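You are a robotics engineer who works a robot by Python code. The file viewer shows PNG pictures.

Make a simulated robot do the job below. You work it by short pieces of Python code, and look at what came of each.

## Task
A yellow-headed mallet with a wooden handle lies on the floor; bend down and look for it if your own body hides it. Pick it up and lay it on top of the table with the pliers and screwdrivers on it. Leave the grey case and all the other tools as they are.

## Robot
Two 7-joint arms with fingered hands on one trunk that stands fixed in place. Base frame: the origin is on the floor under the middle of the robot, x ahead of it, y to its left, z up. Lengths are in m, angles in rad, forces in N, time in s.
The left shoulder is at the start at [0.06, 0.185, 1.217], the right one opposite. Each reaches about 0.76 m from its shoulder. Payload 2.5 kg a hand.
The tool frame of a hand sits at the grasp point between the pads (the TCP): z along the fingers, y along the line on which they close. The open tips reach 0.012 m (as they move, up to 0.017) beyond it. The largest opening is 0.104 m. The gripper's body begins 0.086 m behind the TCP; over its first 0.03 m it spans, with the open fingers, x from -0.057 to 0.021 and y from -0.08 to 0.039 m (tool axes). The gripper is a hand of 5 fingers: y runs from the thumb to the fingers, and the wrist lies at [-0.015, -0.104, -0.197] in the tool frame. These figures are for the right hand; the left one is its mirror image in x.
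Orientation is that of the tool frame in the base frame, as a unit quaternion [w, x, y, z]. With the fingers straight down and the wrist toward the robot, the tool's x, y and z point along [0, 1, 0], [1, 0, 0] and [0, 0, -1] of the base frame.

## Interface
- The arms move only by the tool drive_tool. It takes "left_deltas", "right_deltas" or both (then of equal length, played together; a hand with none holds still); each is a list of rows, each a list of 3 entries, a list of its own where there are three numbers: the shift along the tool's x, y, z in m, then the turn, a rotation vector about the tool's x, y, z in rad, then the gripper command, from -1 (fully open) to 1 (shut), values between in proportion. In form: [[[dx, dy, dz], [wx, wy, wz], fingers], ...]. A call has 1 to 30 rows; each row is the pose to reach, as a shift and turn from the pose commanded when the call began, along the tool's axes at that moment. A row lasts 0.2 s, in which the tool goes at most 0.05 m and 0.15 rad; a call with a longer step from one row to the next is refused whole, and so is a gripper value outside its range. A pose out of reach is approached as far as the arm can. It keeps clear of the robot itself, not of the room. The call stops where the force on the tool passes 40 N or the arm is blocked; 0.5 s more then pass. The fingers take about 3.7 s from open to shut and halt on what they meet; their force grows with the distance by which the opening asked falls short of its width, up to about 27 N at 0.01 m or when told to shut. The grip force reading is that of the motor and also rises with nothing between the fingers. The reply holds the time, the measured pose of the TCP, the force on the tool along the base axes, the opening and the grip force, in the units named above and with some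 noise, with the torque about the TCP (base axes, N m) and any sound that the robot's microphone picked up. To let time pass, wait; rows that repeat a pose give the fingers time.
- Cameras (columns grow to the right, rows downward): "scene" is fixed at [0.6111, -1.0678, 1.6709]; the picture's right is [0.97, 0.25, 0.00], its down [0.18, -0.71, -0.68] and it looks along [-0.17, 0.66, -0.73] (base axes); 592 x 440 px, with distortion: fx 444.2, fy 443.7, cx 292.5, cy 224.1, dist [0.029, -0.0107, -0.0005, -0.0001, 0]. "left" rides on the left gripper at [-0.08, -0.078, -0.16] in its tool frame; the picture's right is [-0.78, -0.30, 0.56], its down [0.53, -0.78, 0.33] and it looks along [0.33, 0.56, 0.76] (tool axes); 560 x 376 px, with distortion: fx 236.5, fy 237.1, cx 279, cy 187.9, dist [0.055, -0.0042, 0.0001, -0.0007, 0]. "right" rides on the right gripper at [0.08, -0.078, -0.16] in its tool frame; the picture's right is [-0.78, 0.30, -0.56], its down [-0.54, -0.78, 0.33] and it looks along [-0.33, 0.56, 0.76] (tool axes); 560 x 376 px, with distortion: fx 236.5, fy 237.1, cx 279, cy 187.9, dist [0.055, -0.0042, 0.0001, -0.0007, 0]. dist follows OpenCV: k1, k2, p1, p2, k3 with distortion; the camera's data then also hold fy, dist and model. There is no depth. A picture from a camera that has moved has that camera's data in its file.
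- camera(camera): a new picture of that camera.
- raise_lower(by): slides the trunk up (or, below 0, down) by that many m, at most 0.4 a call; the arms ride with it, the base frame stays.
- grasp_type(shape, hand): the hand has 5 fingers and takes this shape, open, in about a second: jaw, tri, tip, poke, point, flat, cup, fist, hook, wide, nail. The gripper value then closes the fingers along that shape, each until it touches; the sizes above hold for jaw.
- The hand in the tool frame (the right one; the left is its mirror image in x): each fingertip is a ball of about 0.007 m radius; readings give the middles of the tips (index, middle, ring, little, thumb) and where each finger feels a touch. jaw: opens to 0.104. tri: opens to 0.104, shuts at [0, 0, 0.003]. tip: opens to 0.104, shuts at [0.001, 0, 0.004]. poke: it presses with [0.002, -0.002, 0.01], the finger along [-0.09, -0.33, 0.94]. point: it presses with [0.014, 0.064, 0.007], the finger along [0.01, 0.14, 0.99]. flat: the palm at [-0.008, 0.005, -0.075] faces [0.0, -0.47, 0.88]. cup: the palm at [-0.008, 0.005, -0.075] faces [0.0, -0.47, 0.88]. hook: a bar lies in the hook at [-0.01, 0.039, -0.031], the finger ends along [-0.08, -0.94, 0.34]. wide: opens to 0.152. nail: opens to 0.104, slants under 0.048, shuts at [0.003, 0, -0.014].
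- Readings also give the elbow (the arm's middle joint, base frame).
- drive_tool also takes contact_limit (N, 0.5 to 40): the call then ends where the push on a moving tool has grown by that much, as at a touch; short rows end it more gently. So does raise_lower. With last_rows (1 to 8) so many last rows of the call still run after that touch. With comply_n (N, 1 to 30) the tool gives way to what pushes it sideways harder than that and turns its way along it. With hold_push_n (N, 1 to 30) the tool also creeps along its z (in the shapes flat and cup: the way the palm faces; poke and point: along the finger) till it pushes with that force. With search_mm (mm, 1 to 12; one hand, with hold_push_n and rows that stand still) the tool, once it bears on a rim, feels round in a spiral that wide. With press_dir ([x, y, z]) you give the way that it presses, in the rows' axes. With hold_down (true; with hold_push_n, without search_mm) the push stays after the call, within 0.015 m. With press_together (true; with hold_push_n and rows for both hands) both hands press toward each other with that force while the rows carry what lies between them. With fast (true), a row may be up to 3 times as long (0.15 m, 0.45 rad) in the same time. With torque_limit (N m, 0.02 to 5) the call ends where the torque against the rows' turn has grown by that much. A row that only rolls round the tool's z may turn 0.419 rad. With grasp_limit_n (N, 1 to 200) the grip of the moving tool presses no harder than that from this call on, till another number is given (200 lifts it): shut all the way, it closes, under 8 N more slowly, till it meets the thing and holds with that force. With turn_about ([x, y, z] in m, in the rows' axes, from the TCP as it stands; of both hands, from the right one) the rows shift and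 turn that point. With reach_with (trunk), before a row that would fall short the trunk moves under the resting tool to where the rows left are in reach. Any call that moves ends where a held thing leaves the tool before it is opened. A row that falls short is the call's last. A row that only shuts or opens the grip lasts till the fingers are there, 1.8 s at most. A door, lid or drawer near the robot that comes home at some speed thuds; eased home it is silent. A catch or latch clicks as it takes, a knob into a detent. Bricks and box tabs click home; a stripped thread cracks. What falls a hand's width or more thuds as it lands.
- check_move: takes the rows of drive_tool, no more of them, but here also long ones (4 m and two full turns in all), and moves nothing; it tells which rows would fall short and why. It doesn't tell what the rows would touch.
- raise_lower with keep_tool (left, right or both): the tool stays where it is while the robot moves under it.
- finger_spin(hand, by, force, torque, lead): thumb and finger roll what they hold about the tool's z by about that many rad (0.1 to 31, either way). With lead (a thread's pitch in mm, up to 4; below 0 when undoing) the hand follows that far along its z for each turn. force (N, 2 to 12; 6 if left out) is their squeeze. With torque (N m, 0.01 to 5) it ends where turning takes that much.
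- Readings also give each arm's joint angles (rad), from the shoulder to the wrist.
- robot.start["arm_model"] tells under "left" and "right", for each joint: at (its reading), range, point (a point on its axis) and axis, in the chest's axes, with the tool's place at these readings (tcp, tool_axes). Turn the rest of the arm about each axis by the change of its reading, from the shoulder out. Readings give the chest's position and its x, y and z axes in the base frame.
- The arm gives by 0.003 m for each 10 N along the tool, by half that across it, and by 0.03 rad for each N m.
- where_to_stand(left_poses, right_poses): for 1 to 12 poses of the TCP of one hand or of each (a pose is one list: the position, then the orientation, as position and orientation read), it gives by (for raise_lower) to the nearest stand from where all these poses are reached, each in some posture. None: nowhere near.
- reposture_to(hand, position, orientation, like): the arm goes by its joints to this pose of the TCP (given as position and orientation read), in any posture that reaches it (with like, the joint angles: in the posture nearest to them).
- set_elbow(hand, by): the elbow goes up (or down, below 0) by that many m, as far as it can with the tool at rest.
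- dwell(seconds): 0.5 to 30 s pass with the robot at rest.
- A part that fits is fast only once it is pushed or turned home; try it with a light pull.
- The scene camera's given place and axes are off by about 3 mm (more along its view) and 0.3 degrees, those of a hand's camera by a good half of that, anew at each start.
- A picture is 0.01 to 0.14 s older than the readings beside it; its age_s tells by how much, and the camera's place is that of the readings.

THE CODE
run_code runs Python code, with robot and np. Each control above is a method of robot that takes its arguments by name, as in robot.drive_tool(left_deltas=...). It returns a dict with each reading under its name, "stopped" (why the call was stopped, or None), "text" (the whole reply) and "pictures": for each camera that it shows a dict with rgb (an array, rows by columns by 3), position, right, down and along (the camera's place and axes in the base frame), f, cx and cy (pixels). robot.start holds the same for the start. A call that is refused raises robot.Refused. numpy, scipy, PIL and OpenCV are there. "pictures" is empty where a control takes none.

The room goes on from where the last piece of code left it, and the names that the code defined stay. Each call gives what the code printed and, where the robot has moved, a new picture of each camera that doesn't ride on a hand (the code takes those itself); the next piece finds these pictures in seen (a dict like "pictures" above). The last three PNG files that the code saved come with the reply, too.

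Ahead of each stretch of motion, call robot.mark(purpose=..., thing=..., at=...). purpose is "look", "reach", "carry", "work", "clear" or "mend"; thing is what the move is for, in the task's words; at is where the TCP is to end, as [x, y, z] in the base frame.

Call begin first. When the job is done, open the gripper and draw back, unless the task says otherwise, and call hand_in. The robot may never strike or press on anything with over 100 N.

Request:
begin()

```text
The code runs in /workdir/runs/start0.
clock: 0.0
left_position: [0.3836, -0.0069, 0.9695]
left_orientation: [0.0, 0.707, 0.707, 0.0]
left_force: [-0.8, 0.6, 0.5]
left_wrist_torque: [0.0, 0.01, -0.03]
left_gripper_width: 0.1037
left_grip_force: 0.2
left_shape: jaw
left_fingertips: [[-0.0062, 0.0579, 0.0036], [0.0109, 0.0594, 0.0042], [0.0275, 0.0602, -0.0002], [0.0431, 0.0567, -0.019], [-0.0008, -0.0594, 0.002]]
left_joint angles: [0.396, -0.075, -0.74, 2.155, -0.244, -2.007, 0.609]
left_elbow: [0.1766, 0.1503, 0.9769]
right_position: [0.403, -0.3455, 1.0321]
right_orientation: [0.001, 0.708, 0.707, 0.0]
right_force: [0.2, -0.4, 0.4]
right_wrist_torque: [0.0, 0.03, 0.0]
right_gripper_width: 0.1036
right_grip_force: 0.1
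right_shape: jaw
right_fingertips: [[0.0066, 0.0578, 0.0031], [-0.0102, 0.0595, 0.0043], [-0.0277, 0.0588, -0.0001], [-0.044, 0.0569, -0.0194], [-0.0008, -0.0593, 0.0019]]
right_joint angles: [-0.04, 1.189, 0.349, 2.108, 1.124, -1.419, 0.377]
right_elbow: [0.0751, -0.4384, 1.1228]
trunk travel left (down, up): [-0.612, 0.328]
chest position: [0.0001, -0.0003, 1.2158]
chest axes: [[1.0, 0.0, 0.0], [0.0, 1.0, 0.0], [0.0, 0.0, 1.0]]
at 0 s; pictures: scene
```

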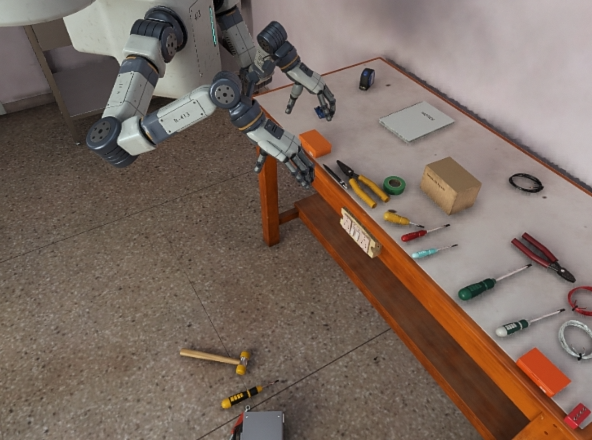

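```python
import cv2, json
from PIL import Image
s=robot.start
print({k:v for k,v in s.items() if k not in('pictures','text','arm_model')})
print(s['arm_model'])
p=s['pictures']['scene']
print({k:v for k,v in p.items() if k!='rgb'})
def save(im,name,sc=1,box=None):
    if box: im=im[box[1]:box[3],box[0]:box[2]]
    Image.fromarray(cv2.resize(im,None,fx=sc,fy=sc,interpolation=cv2.INTER_CUBIC)).save(name)
save(p['rgb'],'scene.png',2.5)
L=robot.camera(camera='left')['pictures']['left'];R=robot.camera(camera='right')['pictures']['right']
save(L['rgb'],'l.png',2);save(R['rgb'],'r.png',2)
print({k:v for k,v in R.items() if k!='rgb'})
```

```text
{'stopped': None, 'clock': 0.0, 'left_position': [0.3836, -0.0069, 0.9695], 'left_orientation': [0.0, 0.707, 0.707, 0.0], 'left_force': [-0.8, 0.6, 0.5], 'left_wrist_torque': [0.0, 0.01, -0.03], 'left_gripper_width': 0.1037, 'left_grip_force': 0.2, 'left_shape': 'jaw', 'left_fingertips': [[-0.0062, 0.0579, 0.0036], [0.0109, 0.0594, 0.0042], [0.0275, 0.0602, -0.0002], [0.0431, 0.0567, -0.019], [-0.0008, -0.0594, 0.002]], 'left_joint angles': [0.396, -0.075, -0.74, 2.155, -0.244, -2.007, 0.609], 'left_elbow': [0.1766, 0.1503, 0.9769], 'right_position': [0.403, -0.3455, 1.0321], 'right_orientation': [0.001, 0.708, 0.707, 0.0], 'right_force': [0.2, -0.4, 0.4], 'right_wrist_torque': [0.0, 0.03, 0.0], 'right_gripper_width': 0.1036, 'right_grip_force': 0.1, 'right_shape': 'jaw', 'right_fingertips': [[0.0066, 0.0578, 0.0031], [-0.0102, 0.0595, 0.0043], [-0.0277, 0.0588, -0.0001], [-0.044, 0.0569, -0.0194], [-0.0008, -0.0593, 0.0019]], 'right_joint angles': [-0.04, 1.189, 0.349, 2.108, 1.124, -1.419, 0.377], 'right_elbow': [0.0751, -0.4384, 1.1228], 'trunk travel left (down, up)': [-0.612, 0.328], 'chest position': [0.0001, -0.0003, 1.2158], 'chest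 axes': [[1.0, 0.0, 0.0], [0.0, 1.0, 0.0], [0.0, 0.0, 1.0]]}
{'left': {'at': [0.39671, -0.07487, -0.73915, 2.15566, -0.2447, -2.00695, 0.60947], 'range': [[-1.15192, 2.96706], [-0.40143, 2.56563], [-2.56563, 2.56563], [0.03491, 2.51327], [-2.86234, 2.86234], [-2.00713, 2.00713], [-3.00197, 3.00197]], 'point': [[0.06, 0.1262, 0.0], [0.06, 0.185, 0.0], [0.0912, 0.1789, -0.0745], [0.1773, 0.1513, -0.2417], [0.2192, 0.0995, -0.1881], [0.2792, 0.0078, -0.0494], [0.3123, 0.0078, -0.0933]], 'axis': [[0.0, -1.0, 0.0], [0.9223, 0.0, 0.3864], [-0.3853, 0.0749, 0.9197], [-0.6428, -0.7369, -0.2093], [-0.3393, 0.5188, -0.7846], [-0.4572, -0.8199, -0.3444], [-0.6018, 0.0001, 0.7987]], 'slides': [False, False, False, False, False, False, False], 'tcp': [0.3837, -0.0072, -0.2466], 'tool_axes': [[0.0, 1.0, -0.0001], [1.0, 0.0, -0.0001], [-0.0001, -0.0001, -1.0]]}, 'right': {'at': [-0.04014, 1.18839, 0.34959, 2.10871, 1.12382, -1.41878, 0.37769], 'range': [[-1.15192, 2.96706], [-0.40143, 2.56563], [-2.56563, 2.56563], [0.03491, 2.51327], [-2.86234, 2.86234], [-2.00713, 2.00713], [-3.00197, 3.00197]], 'point': [[0.06, -0.1262, 0.0], [0.06, -0.185, 0.0], [0.0588, -0.2602, -0.0302], [0.075, -0.4381, -0.0951], [0.1531, -0.4249, -0.0627], [0.2989, -0.3602, 0.0135], [0.332, -0.3603, -0.0304]], 'axis': [[0.0, -1.0, 0.0], [-0.9992, 0.0, 0.0401], [-0.0149, -0.9277, -0.3729], [-0.3073, -0.3507, 0.8846], [0.8247, 0.3656, 0.4314], [0.2953, -0.9291, 0.2229], [0.6016, -0.0004, -0.7988]], 'slides': [False, False, False, False, False, False, False], 'tcp': [0.4033, -0.3454, -0.1837], 'tool_axes': [[-0.0008, 1.0, -0.0011], [1.0, 0.0008, -0.0002], [-0.0002, -0.0011, -1.0]]}}
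{'position': array([ 0.6111, -1.0678,  1.6709]), 'right': array([0.9678, 0.2516, 0.    ]), 'down': array([ 0.184 , -0.7077, -0.6821]), 'along': array([-0.1716,  0.6602, -0.7312]), 'f': 444.2, 'cx': 292.5, 'cy': 224.1, 'fy': 443.7, 'dist': array([ 0.029 , -0.0107, -0.0005, -0.0001,  0.    ]), 'model': 'radial', 'age_s': 0.043}
{'position': array([ 0.3248, -0.2657,  1.1946]), 'right': array([ 0.2969, -0.7744,  0.5588]), 'down': array([-0.777 , -0.536 , -0.3301]), 'along': array([ 0.5551, -0.3361, -0.7609]), 'f': 236.5, 'cx': 279.0, 'cy': 187.9, 'fy': 237.1, 'dist': array([ 0.055 , -0.0042,  0.0001, -0.0007,  0.    ]), 'model': 'radial', 'age_s': 0.045}
at 0 s; pictures: scene.png, l.png, r.png
```

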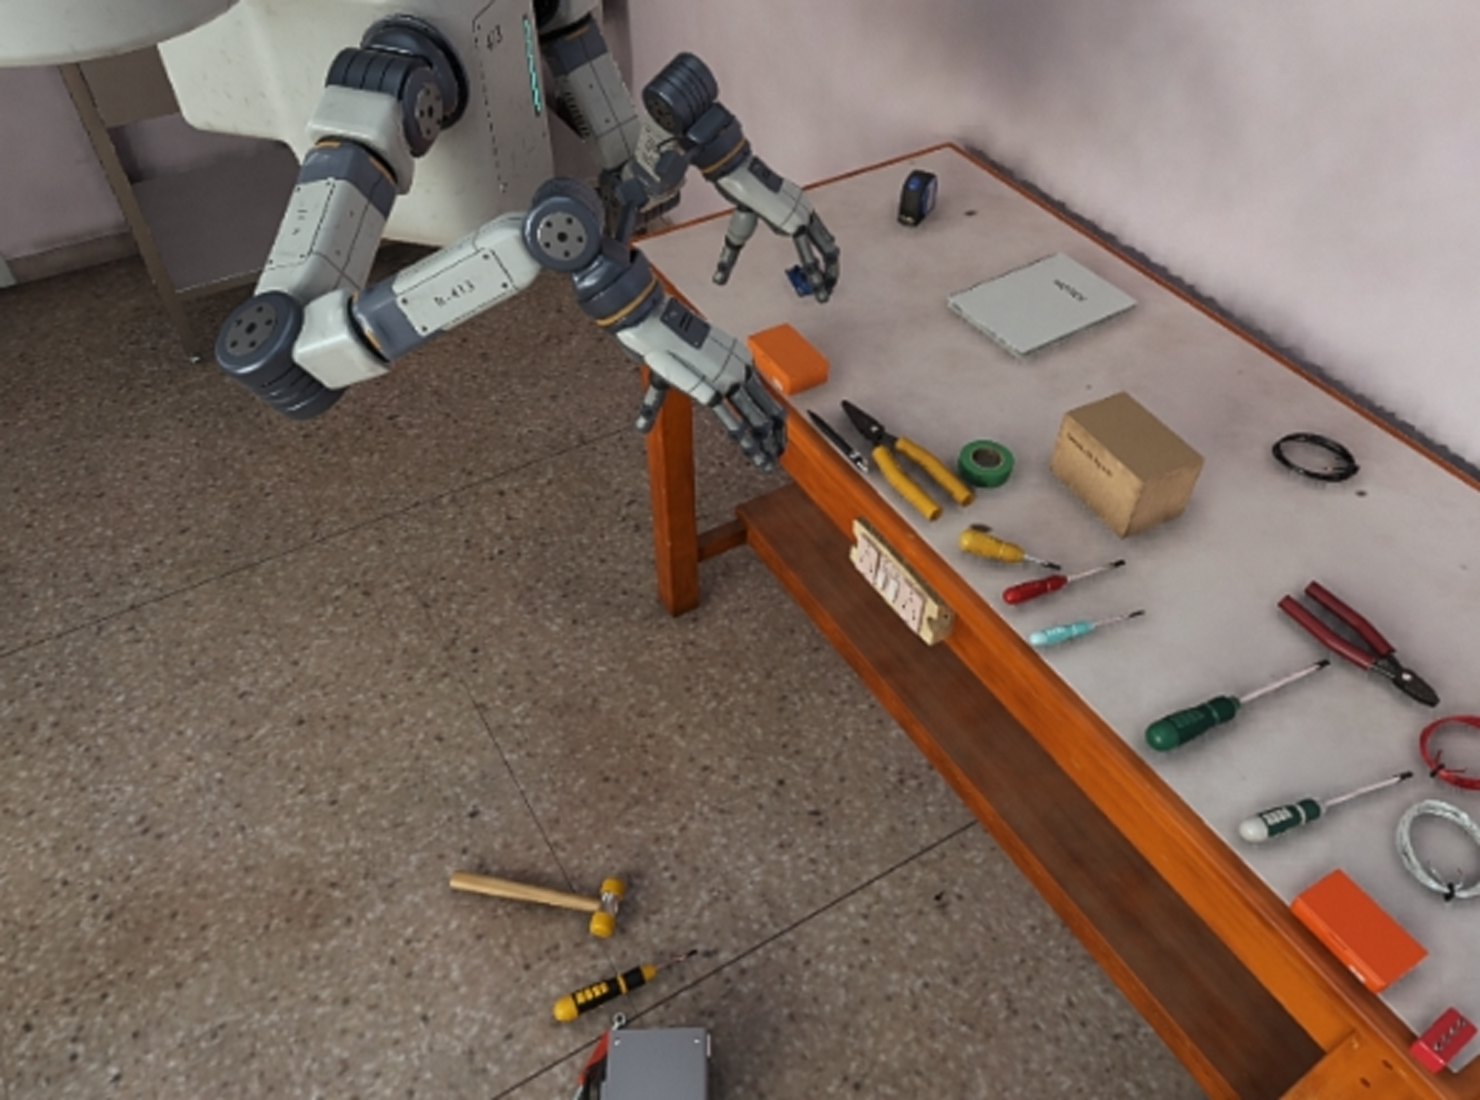

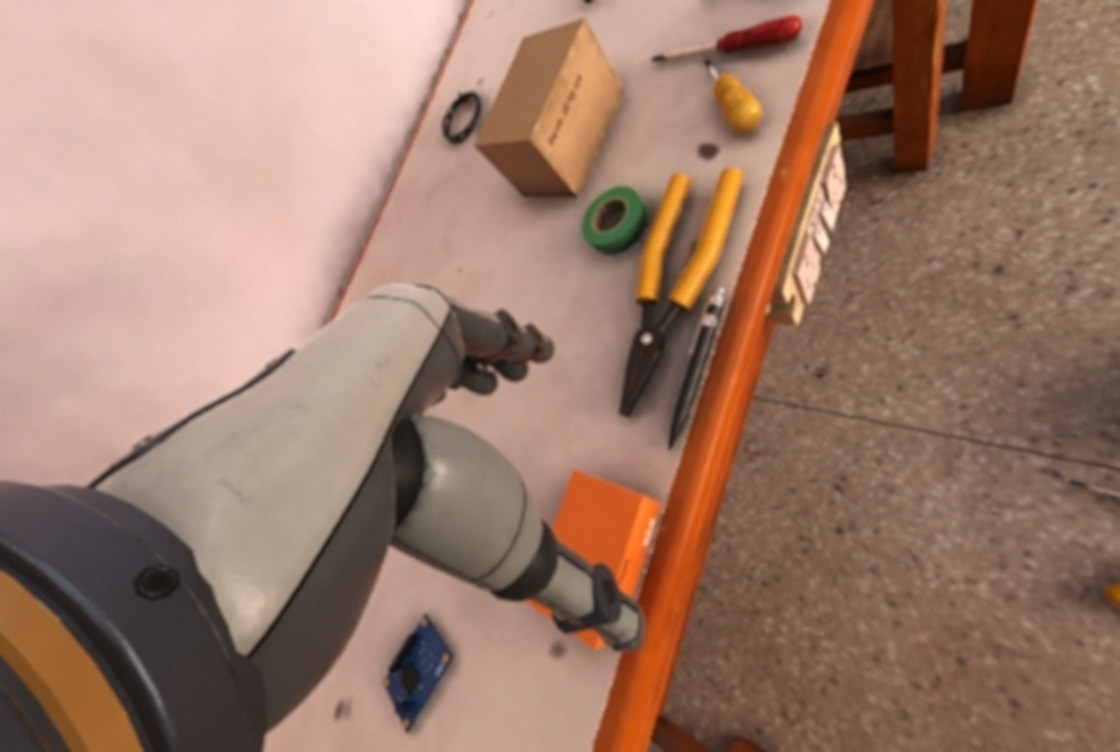

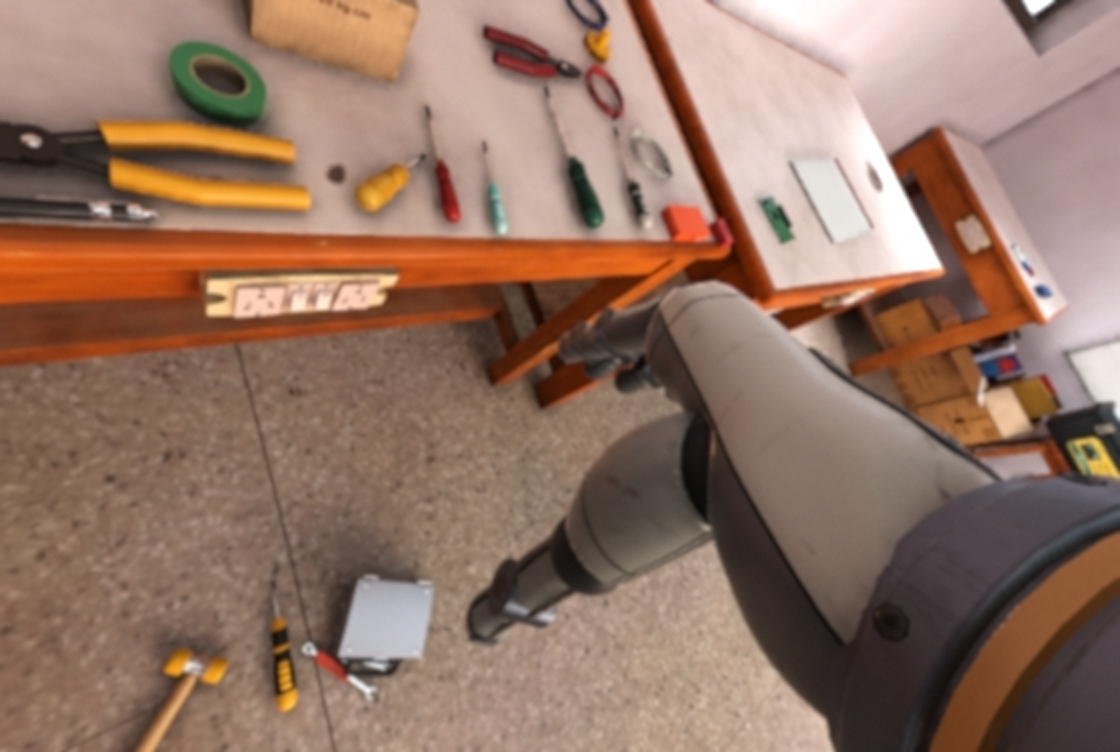

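```python
S=p
def ray(c,u,v):
    K=np.array([[c['f'],0,c['cx']],[0,c['fy'],c['cy']],[0,0,1.]])
    x,y=cv2.undistortPoints(np.array([[[u,v]]],float),K,np.array(c['dist'],float))[0,0]
    d=x*np.array(c['right'])+y*np.array(c['down'])+np.array(c['along'])
    return np.array(c['position']),d/np.linalg.norm(d)
def onz(c,u,v,z):
    o,d=ray(c,u,v);return o+d*(z-o[2])/d[2]
def tri(*obs):
    A=np.zeros((3,3));b=np.zeros(3);rs=[ray(*o) for o in obs]
    for o,d in rs:
        M=np.eye(3)-np.outer(d,d);A+=M;b+=M@o
    x=np.linalg.solve(A,b)
    return x.round(4),[round(float(np.linalg.norm(np.cross(x-o,d))),4) for o,d in rs]
def proj(c,P):
    K=np.array([[c['f'],0,c['cx']],[0,c['fy'],c['cy']],[0,0,1.]])
    P=np.atleast_2d(P)-c['position']
    Q=P@np.array([c['right'],c['down'],c['along']]).T
    return cv2.projectPoints(Q,np.zeros(3),np.zeros(3),K,np.array(c['dist'],float))[0][:,0]
np.set_printoptions(precision=4,suppress=True)
f=lambda u,v:(S,(u+.5)/2.5-.5,(v+.5)/2.5-.5)
r=lambda u,v:(R,(u+.5)/2-.5,(v+.5)/2-.5)
l=lambda u,v:(L,(u+.5)/2-.5,(v+.5)/2-.5)
print('head',tri(f(608,905),r(196,668)))
print('tape',tri(f(986,457),r(217,76),l(611,216)))
print('plier pivot',tri(f(874,432),r(32,143),l(647,340)))
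print('red tip',tri(f(1123,563),r(427,106),l(654,59)))
print('spot',tri(f(981,529),r(337,174),l(708,151)))
print('green tip',tri(f(1328,663),r(547,88)))
for n,uv in dict(hend=(452,881),hhead=(598,905),h1=(614,880),h2=(601,934),sd1=(556,1012),sd2=(697,953),case=(610,1030)).items():
    print(n,onz(*f(*uv),0.015))
save(S['rgb'],'m.png',8,(160,325,310,440))
save(S['rgb'],'t.png',4,(240,40,592,330))
```

```text
head (array([ 0.2204, -0.3393,  0.0108]), [0.0012, 0.0012])
tape (array([ 0.6535, -0.0575,  0.814 ]), [0.0027, 0.0021, 0.0009])
plier pivot (array([ 0.5213, -0.0317,  0.8036]), [0.0046, 0.0021, 0.0024])
red tip (array([ 0.8138, -0.1737,  0.7991]), [0.0038, 0.0031, 0.0007])
spot (array([ 0.6618, -0.1564,  0.7939]), [0.0027, 0.0018, 0.0009])
green tip (array([ 1.0081, -0.2659,  0.8023]), [0.0027, 0.0027])
hend [-0.035 -0.365  0.015]
hhead [ 0.2049 -0.3454  0.015 ]
h1 [ 0.2156 -0.2988  0.015 ]
h2 [ 0.2252 -0.3892  0.015 ]
sd1 [ 0.2005 -0.5186  0.015 ]
sd2 [ 0.3773 -0.381   0.015 ]
case [ 0.2859 -0.5234  0.015 ]
at 0 s; pictures: m.png, t.png
```

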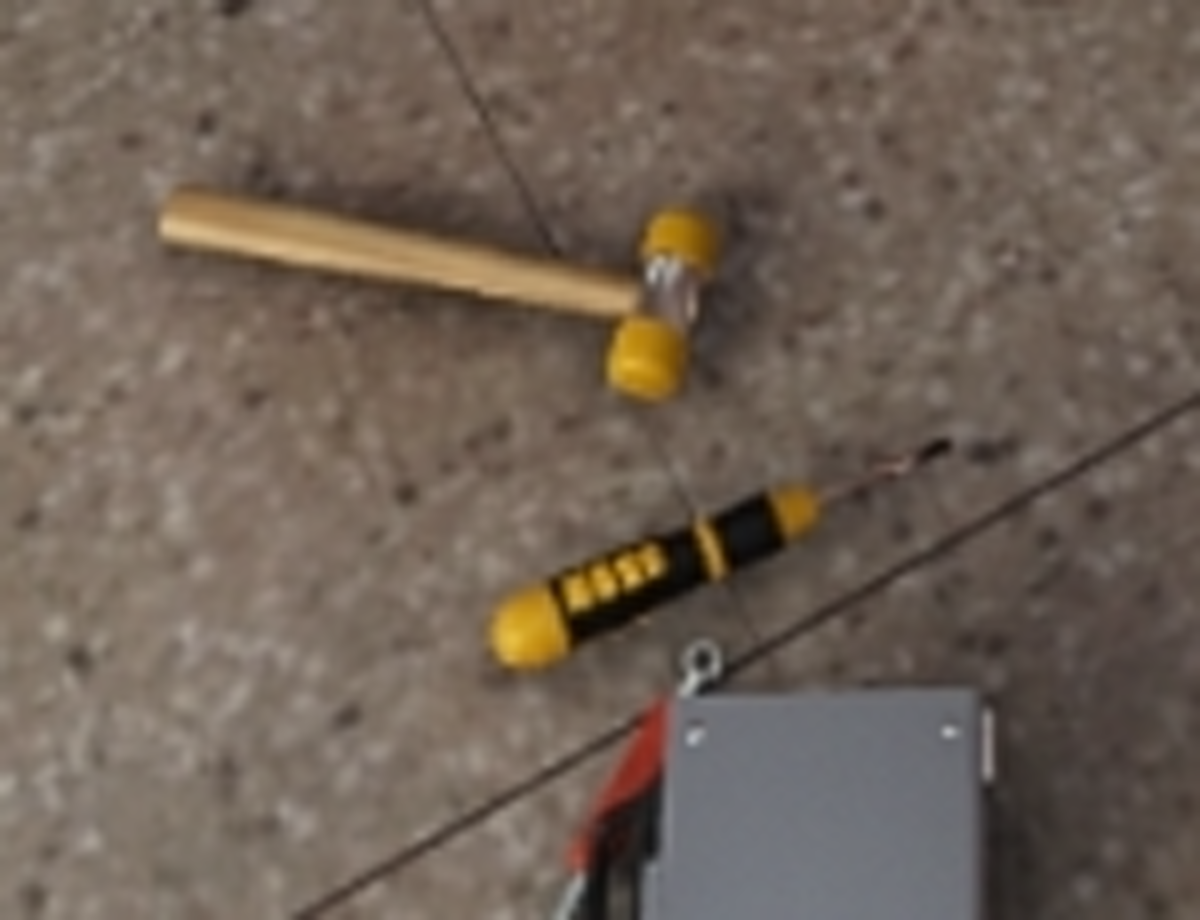

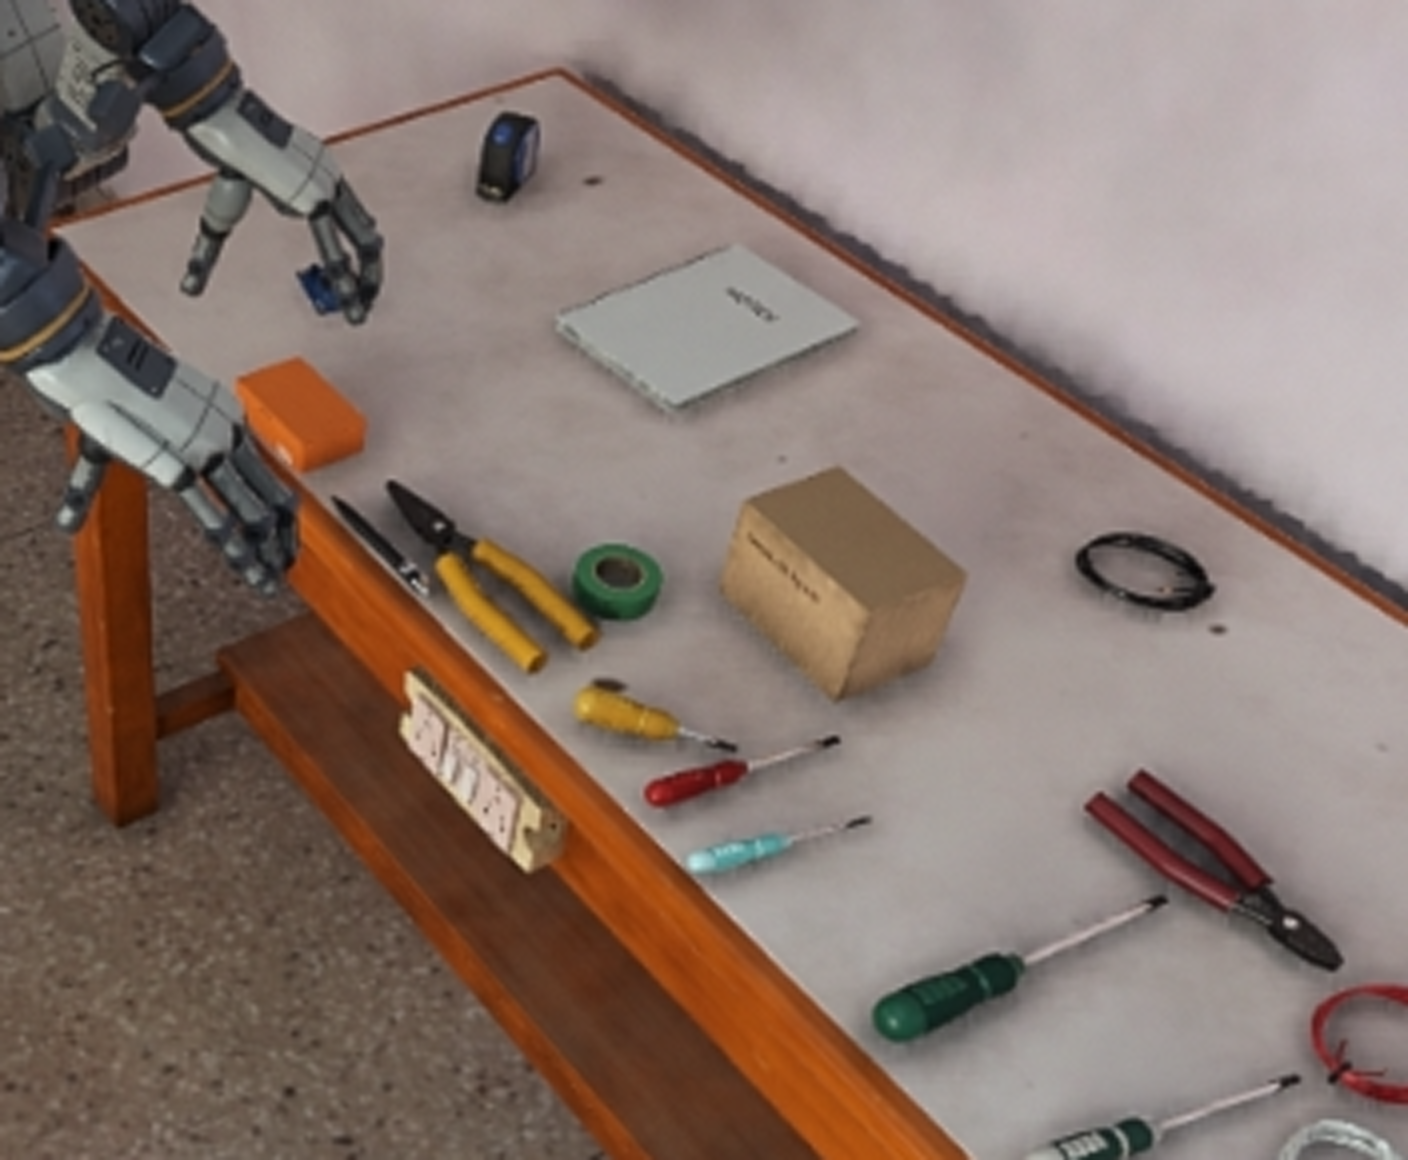

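```python
def ortho(c,z,xr,yr,res,name,step=0.1,marks=()):
    xs=np.arange(xr[0],xr[1],res);ys=np.arange(yr[1],yr[0],-res)
    X,Y=np.meshgrid(xs,ys)
    P=np.stack([X.ravel(),Y.ravel(),np.full(X.size,z)],1)-c['position']
    Q=P@np.array([c['right'],c['down'],c['along']]).T
    x=Q[:,0]/Q[:,2];y=Q[:,1]/Q[:,2];r2=x*x+y*y;k1,k2,p1,p2,_=c['dist']
    g=1+k1*r2+k2*r2*r2
    u=c['f']*(x*g+2*p1*x*y+p2*(r2+2*x*x))+c['cx'];v=c['fy']*(y*g+p1*(r2+2*y*y)+2*p2*x*y)+c['cy']
    bad=(Q[:,2]<=0)|(r2>4);u[bad]=-10
    im=cv2.remap(c['rgb'],u.reshape(X.shape).astype('f4'),v.reshape(X.shape).astype('f4'),cv2.INTER_CUBIC)
    for gx in np.arange(np.ceil(xr[0]/step)*step,xr[1],step):
        i=int(round((gx-xr[0])/res));cv2.line(im,(i,0),(i,im.shape[0]),(0,200,255),1);cv2.putText(im,'%.2f'%gx,(i+2,12),0,0.4,(0,255,0),1)
    for gy in np.arange(np.ceil(yr[0]/step)*step,yr[1],step):
        j=int(round((yr[1]-gy)/res));cv2.line(im,(0,j),(im.shape[1],j),(0,200,255),1);cv2.putText(im,'%.2f'%gy,(2,j-2),0,0.4,(0,255,0),1)
    for m in marks: cv2.circle(im,(int((m[0]-xr[0])/res),int((yr[1]-m[1])/res)),4,(255,0,255),-1)
    Image.fromarray(im).save(name)
ortho(S,0.795,(-0.1,1.2),(-0.7,0.8),0.00125,'ot.png')
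ortho(S,0.015,(-0.2,0.9),(-0.7,0.5),0.001,'of.png')
ortho(L,0.795,(0.1,1.0),(-0.4,0.5),0.001,'ol.png')
```

```text
at 0 s; pictures: ot.png, of.png, ol.png
```

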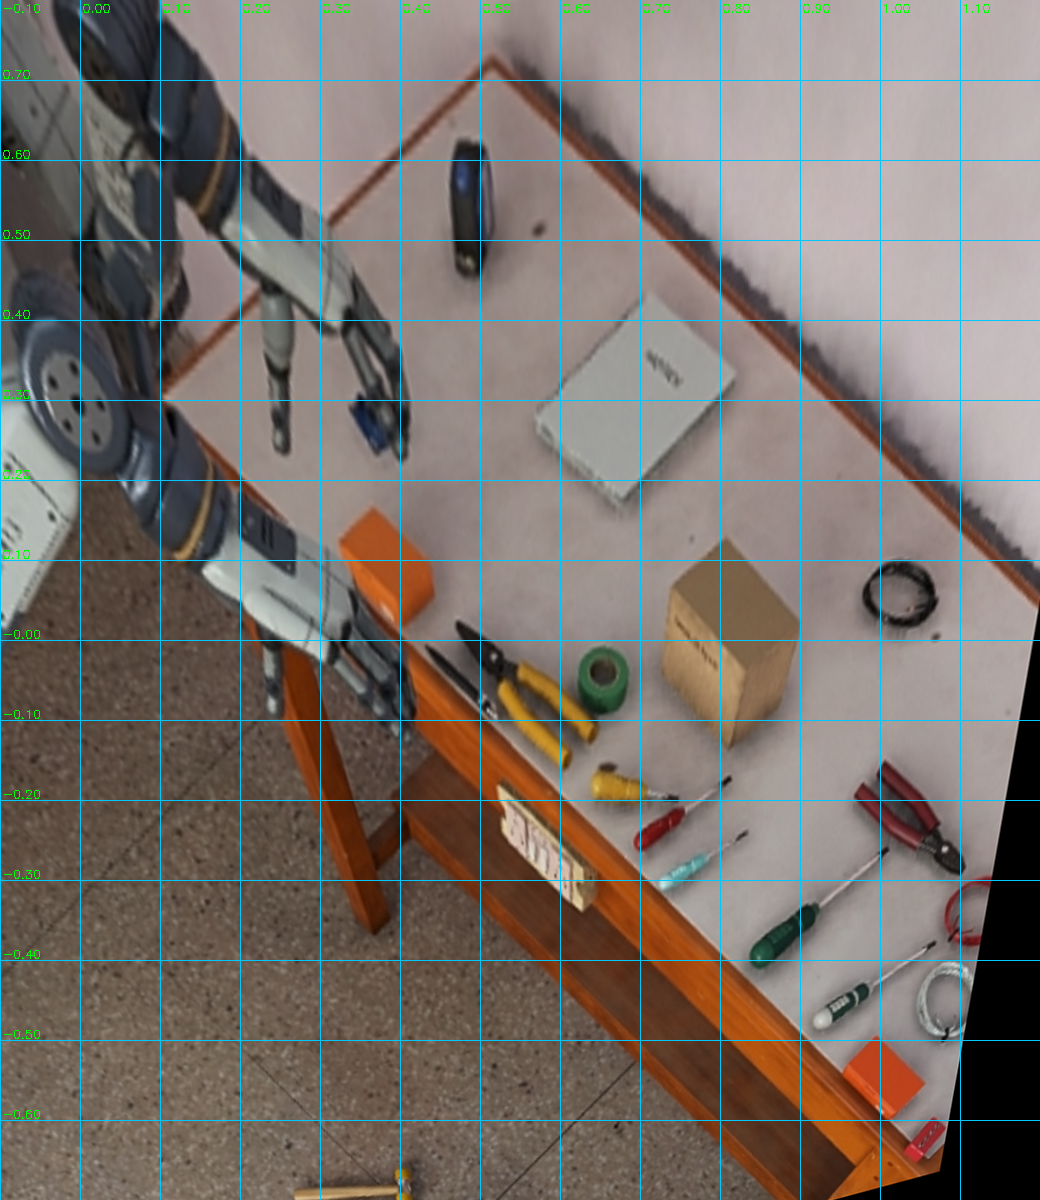

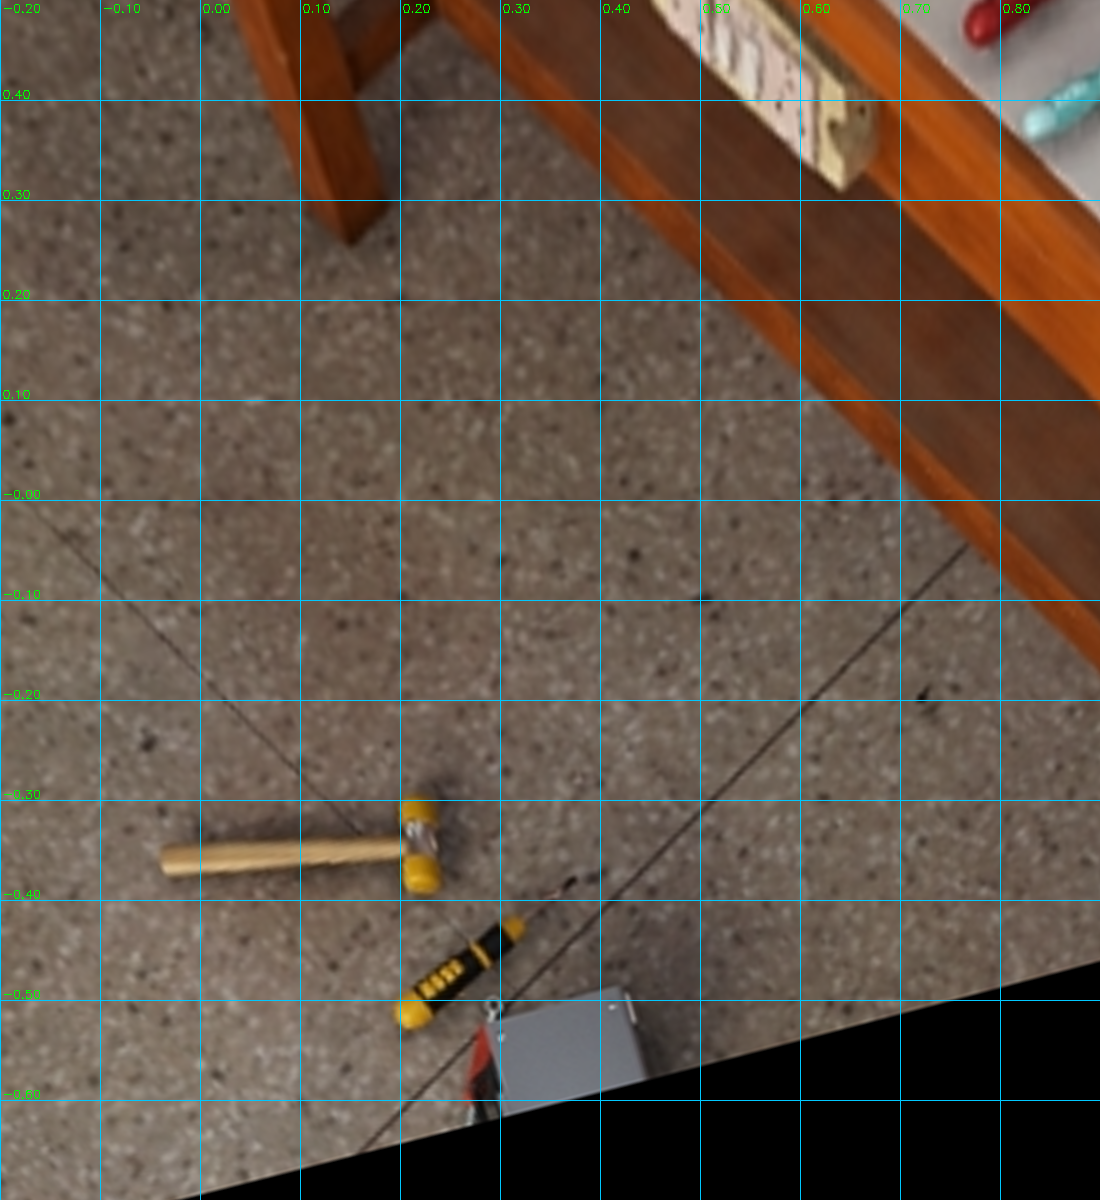

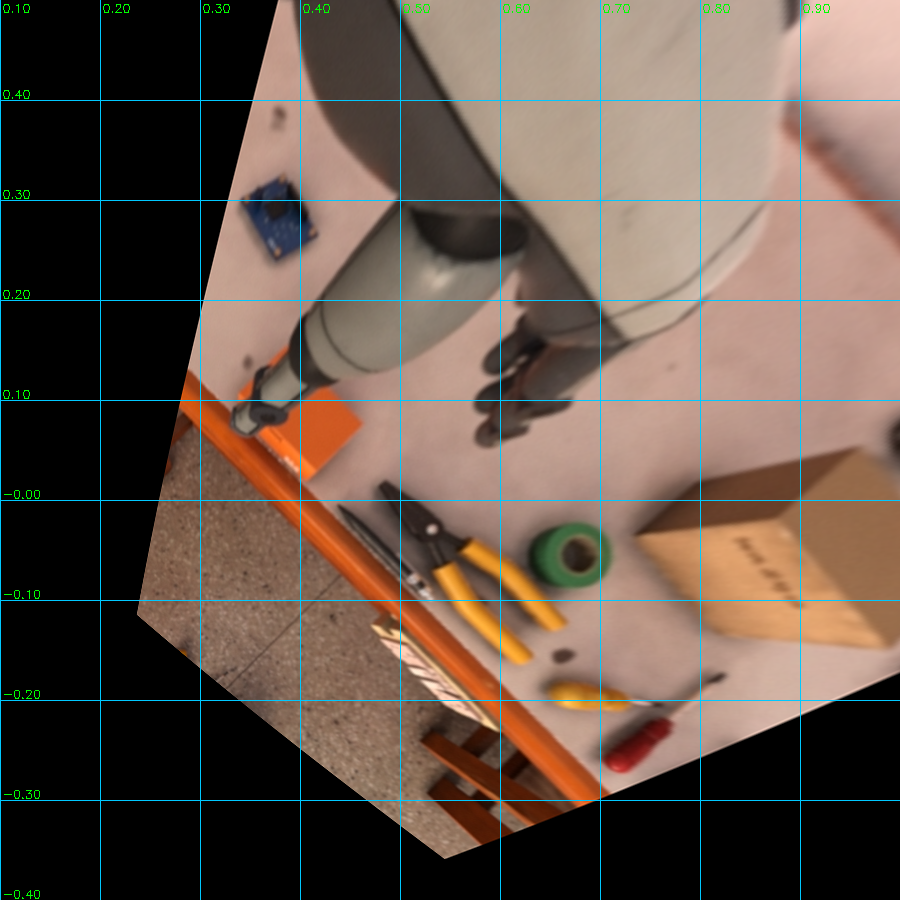

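```python
from scipy.spatial.transform import Rotation as Rot, Slerp
AM=s['arm_model']
def fk(side,q,cz=1.2158):
    m=AM[side];Rm=np.eye(3);t=np.zeros(3);pts=[];axs=[]
    for i in range(7):
        p0=np.array(m['point'][i]);a0=np.array(m['axis'][i]);a0/=np.linalg.norm(a0)
        pts.append(Rm@p0+t);axs.append(Rm@a0)
        Ri=Rot.from_rotvec(a0*(q[i]-m['at'][i])).as_matrix()
        t=t+Rm@(p0-Ri@p0);Rm=Rm@Ri
    off=np.array([0,0,cz])
    return np.array(pts)+off,np.array(axs),Rm@np.array(m['tcp'])+t+off,Rm@np.array(m['tool_axes']).T
for side in('left','right'):
    print(side,*fk(side,np.zeros(7),0),sep='\n')
sc=4
im=cv2.resize(S['rgb'][0:210,0:360],None,fx=sc,fy=sc,interpolation=cv2.INTER_CUBIC)
im=(255*(im/255.)**0.75).astype('u1')
def px(P): return tuple(int(round((a+.5)*sc-.5)) for a in proj(S,P)[0])
for side in('left','right'):
    P,A,t,Rm=fk(side,s[side+'_joint angles'])
    for i in range(7):
        cv2.circle(im,px(P[i]),4,(255,0,0),-1)
        if i in(1,3,5):
            cv2.line(im,px(P[i]-.05*A[i]),px(P[i]+.05*A[i]),(0,255,0),1)
            d=(P[i]-S['position'])@S['along'];cv2.circle(im,px(P[i]),int(0.06*444/d*sc),(255,255,0),1)
    cv2.circle(im,px(t),4,(255,0,255),-1)
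for z in (1.2,1.0,0.85):
    c=[(0.1,-0.12,z),(0.1,0.12,z),(-0.1,0.12,z),(-0.1,-0.12,z)]
    for i in range(4): cv2.line(im,px(np.array(c[i])),px(np.array(c[(i+1)%4])),(0,200,255),1)
Image.fromarray(im).save('rob.png')
print('shelf leg',onz(S,78,143,0), 'wall',onz(S,10,114,0))
for uv in[(622,655),(700,400),(770,180),(828,10)]: print('inner',onz(*l(*uv),0.795))
for uv in[(660,720),(720,500),(770,330),(870,20)]: print('outer',onz(*l(*uv),0.795),onz(*l(*uv),0.76))
print('socket',tri(f(853,520),r(200,272),l(773,322)),tri(f(935,645),r(384,305)))
```

```text
left
[[ 0.06    0.1262  0.    ]
 [ 0.06    0.185   0.    ]
 [ 0.06    0.185  -0.081 ]
 [ 0.08    0.185  -0.27  ]
 [ 0.0601  0.1849 -0.3532]
 [ 0.0601  0.1849 -0.5299]
 [ 0.0601  0.1849 -0.5849]]
[[ 0.     -1.      0.    ]
 [ 1.      0.      0.    ]
 [-0.      0.0001  1.    ]
 [-0.0001 -1.      0.0001]
 [ 0.      0.0001  1.    ]
 [-0.0001 -1.      0.0001]
 [-0.      0.0001  1.    ]]
[ 0.0248  0.17   -0.7503]
[[ 0.0001  0.7986 -0.6018]
 [ 1.     -0.0001  0.    ]
 [-0.     -0.6018 -0.7986]]
right
[[ 0.06   -0.1262  0.    ]
 [ 0.06   -0.185   0.    ]
 [ 0.06   -0.185  -0.081 ]
 [ 0.08   -0.185  -0.2701]
 [ 0.0601 -0.185  -0.3533]
 [ 0.06   -0.1849 -0.53  ]
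 [ 0.06   -0.185  -0.585 ]]
[[ 0.     -1.      0.    ]
 [-1.      0.     -0.    ]
 [ 0.0001  0.0001 -1.    ]
 [-0.     -1.     -0.0001]
 [ 0.0001  0.0002 -1.    ]
 [-0.     -1.     -0.0002]
 [ 0.0001  0.0002 -1.    ]]
[ 0.0248 -0.1699 -0.7504]
[[-0.      0.7987 -0.6017]
 [ 1.      0.0001  0.0001]
 [ 0.0002 -0.6017 -0.7987]]
shelf leg [-1.2289  0.7693  0.    ] wall [-1.8338  0.9334  0.    ]
inner [0.3286 0.0884 0.795 ]
inner [ 0.4585 -0.042   0.795 ]
inner [ 0.5916 -0.1744  0.795 ]
inner [ 0.7026 -0.2872  0.795 ]
outer [0.2901 0.0775 0.795 ] [0.2884 0.0948 0.76  ]
outer [ 0.3887 -0.0201  0.795 ] [ 0.3973 -0.013   0.76  ]
outer [ 0.4779 -0.109   0.795 ] [ 0.4958 -0.1112  0.76  ]
outer [ 0.662  -0.2952  0.795 ] [ 0.6992 -0.3168  0.76  ]
socket (array([ 0.5198, -0.1218,  0.7381]), [0.0057, 0.0124, 0.0077]) (array([ 0.6347, -0.2507,  0.6904]), [0.0004, 0.0004])
at 0 s; pictures: rob.png
```

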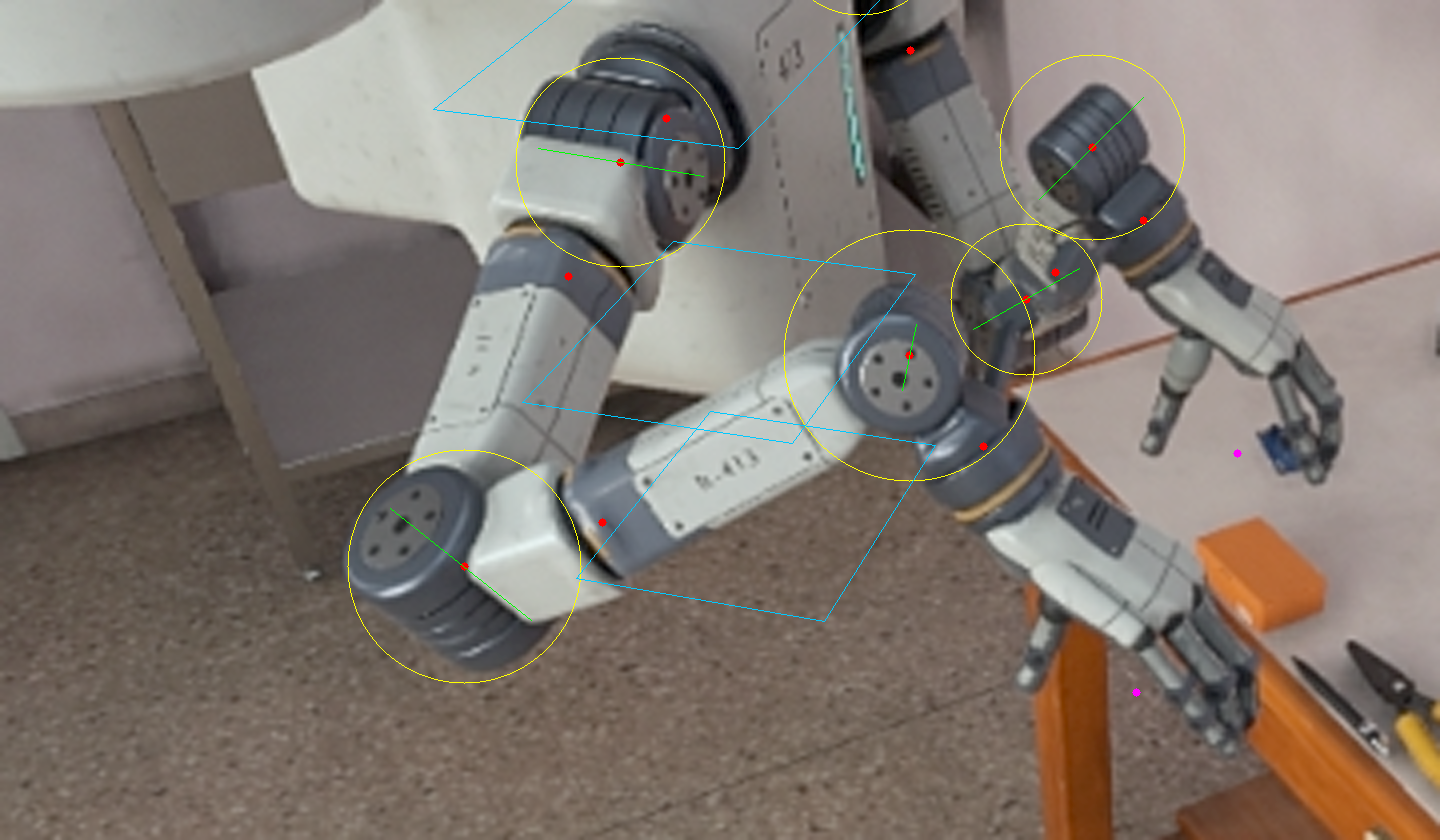

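```python
from scipy.interpolate import CubicSpline
def Rdown(yaw):
    y=np.array([np.cos(yaw),np.sin(yaw),0]);z=np.array([0,0,-1.]);return np.stack([np.cross(y,z),y,z],1)
def q2R(q): return Rot.from_quat([q[1],q[2],q[3],q[0]]).as_matrix()
def R2q(M): x,y,z,w=Rot.from_matrix(M).as_quat();return [float(w),float(x),float(y),float(z)]
def pose(st,side): return np.array(st[side+'_position']),q2R(st[side+'_orientation'])
def bez(C,t):
    C=np.array(C,float)
    while len(C)>1: C=C[:-1]*(1-t)+C[1:]*t
    return C[0]
def ease(n,k=0.25):
    t=np.linspace(0,1,401);v=np.minimum(1,np.minimum(t,1-t)/k+0.15);c=np.cumsum(v);c=(c-c[0])/(c[-1]-c[0])
    return np.interp(np.arange(1,n+1)/n,t,c)
def path(C,R0,R1,n):
    T=np.linspace(0,1,200);P=np.array([bez(C,t) for t in T]);a=np.r_[0,np.cumsum(np.linalg.norm(np.diff(P,axis=0),axis=1))];a/=a[-1]
    sl=Slerp([0,1],Rot.from_matrix([R0,R1]))
    return [(bez(C,np.interp(e,a,T)),sl(min(e,1)).as_matrix()) for e in ease(n)]
def rows(p0,R0,ps,g):
    g=np.broadcast_to(g,len(ps))
    return [[(R0.T@(P-p0)).tolist(),Rot.from_matrix(R0.T@M).as_rotvec().tolist(),float(gi)] for (P,M),gi in zip(ps,g)]
def steps(p0,R0,ps):
    a=[(p0,R0)]+ps
    return max(np.linalg.norm(b[0]-c[0]) for b,c in zip(a,a[1:])),max(Rot.from_matrix(b[1].T@c[1]).magnitude() for b,c in zip(a,a[1:]))
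def ik(side,q,P,M,cz=1.2158):
    q=np.array(q,float);rg=np.array(AM[side]['range'])
    for _ in range(80):
        pts,ax,t,Rm=fk(side,q,cz)
        e=np.r_[P-t,0.3*Rot.from_matrix(M@Rm.T).as_rotvec()]
        if np.linalg.norm(e)<1e-4:break
        J=np.vstack([np.cross(ax,t-pts).T,0.3*ax.T])
        q=np.clip(q+0.6*J.T@np.linalg.solve(J@J.T+1e-4*np.eye(6),e),rg[:,0],rg[:,1])
    return q,np.linalg.norm(e)
def dtable(P,top=0.84):
    a=(0.38-P[0]-P[1])/2**.5;b=(P[1]-P[0]-0.21)/2**.5;c=P[2]-top
    v=np.array([a,b,c]);return np.linalg.norm(np.maximum(v,0)) if v.max()>0 else v.max()
def clear(side,q,cz=1.2158,top=0.84):
    pts,ax,t,Rm=fk(side,q,cz);sg=1 if side=='right' else -1
    hand=[t+Rm@np.array([sg*x,y,z]) for x in(-.058,.024) for y in(-.08,.074) for z in(-.129,.012)]
    cam=t+Rm@np.array([sg*.08,-.078,-.16])
    return np.array([dtable(pts[1],top)-.06,dtable(pts[3],top)-.06,dtable(pts[5],top)-.045,min(dtable(h,top) for h in hand),dtable(cam,top)-.03])
pl,Rl=pose(s,'left');pr,Rr=pose(s,'right')
n=16
PL=path([pl,(0.22,-0.04,0.90),(0.15,0.03,0.68)],Rl,Rdown(np.radians(-40)),n)
yawg=np.arctan2(-0.997,0.07)
PR=path([pr,(0.27,-0.40,0.90),(0.165,-0.35,0.66)],Rr,Rdown(yawg),n)
print(steps(pl,Rl,PL),steps(pr,Rr,PR))
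for side,PP in(('left',PL),('right',PR)):
    q=s[side+'_joint angles']
    for P,M in PP:
        q,e=ik(side,q,P,M);pts=fk(side,q)[0]
        print(side,P.round(3),q.round(2),round(e,4),'el',pts[3].round(3),'wr',pts[5].round(3),clear(side,q).round(3))
    print('lowered',clear(side,q,0.68))
print(robot.check_move(left_deltas=rows(pl,Rl,PL,-1),right_deltas=rows(pr,Rr,PR,-1))['text'])
print(robot.where_to_stand(right_poses=[[0.165,-0.35,0.016]+R2q(Rdown(yawg))])['text'])
print(robot.where_to_stand(right_poses=[[0.53,0.17,0.81]+R2q(Rdown(np.radians(45))),[0.53,0.17,0.92]+R2q(Rdown(np.radians(45)))])['text'])
```

```text
(np.float64(0.029755055245458684), 0.05325184597999501) (np.float64(0.03420466489044406), 0.11436219443769453)
left [ 0.376 -0.008  0.966] [ 0.38 -0.07 -0.76  2.18 -0.25 -2.01  0.61] 0.0001 el [0.172 0.153 0.971] wr [0.272 0.008 1.163] [0.328 0.077 0.286 0.114 0.281]
left [ 0.362 -0.011  0.959] [ 0.34 -0.05 -0.79  2.22 -0.26 -2.    0.62] 0.0001 el [0.162 0.158 0.966] wr [0.258 0.009 1.157] [0.328 0.073 0.282 0.108 0.279]
left [ 0.342 -0.014  0.948] [ 0.27 -0.01 -0.85  2.27 -0.27 -1.98  0.63] 0.0 el [0.146 0.167 0.96 ] wr [0.239 0.01  1.146] [0.328 0.069 0.274 0.096 0.277]
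left [ 0.317 -0.016  0.933] [ 0.2   0.04 -0.92  2.32 -0.29 -1.93  0.64] 0.0001 el [0.125 0.181 0.953] wr [0.216 0.013 1.13 ] [0.328 0.065 0.264 0.081 0.273]
left [ 0.294 -0.017  0.914] [ 0.12  0.11 -0.98  2.36 -0.31 -1.86  0.66] 0.0001 el [0.103 0.199 0.949] wr [0.194 0.017 1.112] [0.328 0.062 0.252 0.062 0.267]
left [ 0.272 -0.017  0.894] [ 0.05  0.19 -1.04  2.38 -0.33 -1.77  0.69] 0.0001 el [0.083 0.22  0.948] wr [0.174 0.023 1.091] [0.328 0.061 0.238 0.042 0.261]
left [ 0.252 -0.015  0.872] [-0.02  0.28 -1.09  2.38 -0.35 -1.66  0.72] 0.0001 el [0.065 0.243 0.951] wr [0.156 0.029 1.07 ] [0.328 0.063 0.223 0.026 0.254]
left [ 0.233 -0.012  0.849] [-0.07  0.37 -1.13  2.36 -0.37 -1.54  0.75] 0.0001 el [0.05  0.265 0.957] wr [0.14  0.037 1.047] [0.328 0.066 0.206 0.029 0.246]
left [ 0.217 -0.008  0.825] [-0.11  0.45 -1.17  2.33 -0.4  -1.41  0.79] 0.0001 el [0.039 0.286 0.965] wr [0.126 0.047 1.022] [0.328 0.074 0.189 0.04  0.238]
left [ 0.201 -0.003  0.8  ] [-0.14  0.52 -1.19  2.27 -0.42 -1.29  0.82] 0.0001 el [0.032 0.303 0.974] wr [0.114 0.056 0.997] [0.328 0.084 0.171 0.05  0.229]
left [0.188 0.003 0.774] [-0.17  0.58 -1.22  2.21 -0.44 -1.16  0.86] 0.0001 el [0.028 0.316 0.981] wr [0.104 0.067 0.972] [0.328 0.094 0.153 0.058 0.221]
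left [0.175 0.01  0.748] [-0.18  0.62 -1.24  2.13 -0.47 -1.03  0.89] 0.0001 el [0.026 0.326 0.987] wr [0.095 0.078 0.945] [0.328 0.102 0.135 0.065 0.213]
left [0.165 0.017 0.722] [-0.18  0.64 -1.25  2.03 -0.5  -0.91  0.92] 0.0001 el [0.024 0.332 0.991] wr [0.088 0.09  0.919] [0.328 0.107 0.119 0.07  0.206]
left [0.157 0.023 0.701] [-0.19  0.66 -1.26  1.96 -0.53 -0.82  0.95] 0.0 el [0.024 0.335 0.993] wr [0.083 0.099 0.899] [0.328 0.109 0.107 0.074 0.201]
left [0.152 0.028 0.687] [-0.19  0.66 -1.27  1.9  -0.55 -0.76  0.97] 0.0001 el [0.024 0.335 0.993] wr [0.081 0.105 0.885] [0.328 0.11  0.099 0.076 0.199]
left [0.15 0.03 0.68] [-0.19  0.66 -1.27  1.87 -0.57 -0.72  0.98] 0.0001 el [0.024 0.335 0.993] wr [0.08  0.109 0.877] [0.328 0.11  0.096 0.077 0.198]
lowered [0.0355 0.013  0.0906 0.0772 0.1979]
right [ 0.397 -0.348  1.026] [-0.1   1.15  0.41  2.14  1.08 -1.44  0.39] 0.0001 el [ 0.068 -0.434  1.111] wr [ 0.291 -0.359  1.223] [0.458 0.533 0.452 0.24  0.385]
right [ 0.384 -0.353  1.013] [-0.19  1.08  0.48  2.19  1.01 -1.46  0.42] 0.0001 el [ 0.055 -0.427  1.095] wr [ 0.279 -0.357  1.21 ] [0.458 0.53  0.447 0.242 0.377]
right [ 0.367 -0.359  0.994] [-0.29  0.98  0.55  2.25  0.91 -1.48  0.46] 0.0001 el [ 0.036 -0.415  1.075] wr [ 0.261 -0.354  1.191] [0.458 0.526 0.439 0.246 0.365]
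right [ 0.346 -0.364  0.968] [-0.4   0.86  0.59  2.32  0.77 -1.48  0.51] 0.0001 el [ 0.01  -0.398  1.056] wr [ 0.241 -0.348  1.165] [0.458 0.524 0.429 0.254 0.35 ]
right [ 0.325 -0.369  0.942] [-0.5   0.75  0.59  2.36  0.63 -1.46  0.57] 0.0001 el [-0.016 -0.377  1.041] wr [ 0.223 -0.341  1.139] [0.458 0.523 0.417 0.266 0.335]
right [ 0.305 -0.372  0.914] [-0.58  0.64  0.56  2.39  0.48 -1.42  0.63] 0.0001 el [-0.04  -0.355  1.03 ] wr [ 0.207 -0.332  1.111] [0.458 0.52  0.404 0.281 0.319]
right [ 0.285 -0.374  0.886] [-0.63  0.53  0.51  2.39  0.32 -1.37  0.7 ] 0.0001 el [-0.061 -0.33   1.022] wr [ 0.192 -0.323  1.083] [0.458 0.515 0.39  0.298 0.304]
right [ 0.267 -0.374  0.857] [-0.67  0.42  0.46  2.36  0.17 -1.31  0.77] 0.0001 el [-0.077 -0.303  1.014] wr [ 0.18  -0.313  1.054] [0.458 0.505 0.376 0.318 0.29 ]
right [ 0.249 -0.373  0.828] [-0.69  0.31  0.4   2.31  0.02 -1.25  0.84] 0.0001 el [-0.088 -0.276  1.008] wr [ 0.17  -0.303  1.025] [0.458 0.492 0.362 0.326 0.278]
right [ 0.233 -0.371  0.798] [-0.7   0.21  0.36  2.25 -0.12 -1.19  0.93] 0.0001 el [-0.095 -0.248  1.003] wr [ 0.162 -0.292  0.995] [0.458 0.476 0.348 0.327 0.267]
right [ 0.216 -0.368  0.768] [-0.69  0.11  0.34  2.16 -0.24 -1.13  1.02] 0.0001 el [-0.096 -0.221  0.997] wr [ 0.155 -0.282  0.965] [0.458 0.457 0.334 0.328 0.259]
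right [ 0.201 -0.364  0.738] [-0.67  0.02  0.33  2.06 -0.36 -1.08  1.12] 0.0001 el [-0.093 -0.196  0.992] wr [ 0.15  -0.271  0.935] [0.458 0.437 0.322 0.329 0.255]
right [ 0.187 -0.359  0.708] [-0.64 -0.06  0.34  1.95 -0.47 -1.02  1.23] 0.0001 el [-0.085 -0.175  0.987] wr [ 0.147 -0.261  0.905] [0.458 0.416 0.311 0.329 0.253]
right [ 0.176 -0.355  0.684] [-0.6  -0.12  0.35  1.85 -0.55 -0.98  1.32] 0.0001 el [-0.077 -0.16   0.983] wr [ 0.144 -0.254  0.881] [0.458 0.399 0.304 0.329 0.255]
right [ 0.169 -0.352  0.668] [-0.57 -0.15  0.37  1.78 -0.61 -0.96  1.39] 0.0 el [-0.07  -0.152  0.98 ] wr [ 0.143 -0.249  0.865] [0.458 0.388 0.3   0.329 0.257]
right [ 0.165 -0.35   0.66 ] [-0.56 -0.16  0.38  1.74 -0.63 -0.95  1.43] 0.0001 el [-0.066 -0.149  0.979] wr [ 0.143 -0.247  0.857] [0.458 0.383 0.298 0.329 0.258]
lowered [0.2971 0.3607 0.2973 0.3289 0.258 ]
left hand would fall short: row 8, 9, 10, 11, 12, 13, 14, 15, 16 (row 8: the arm would meet the robot's body; short by 0.03 m and 0.052 rad; another posture of the arm reaches the last pose; with reach_with the robot looks for a place from which the rows are in reach)
left fingertips at the last pose, as now bent (base frame): [[0.191, -0.012, 0.677], [0.202, 0.0, 0.676], [0.214, 0.013, 0.68], [0.221, 0.026, 0.699], [0.105, 0.068, 0.678]]
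right fingertips at the last pose, as now bent (base frame): [[0.175, -0.408, 0.658], [0.158, -0.41, 0.657], [0.141, -0.411, 0.661], [0.126, -0.41, 0.68], [0.16, -0.291, 0.659]]
by: -0.6
by: -0.1
at 0 s; pictures: scene
```

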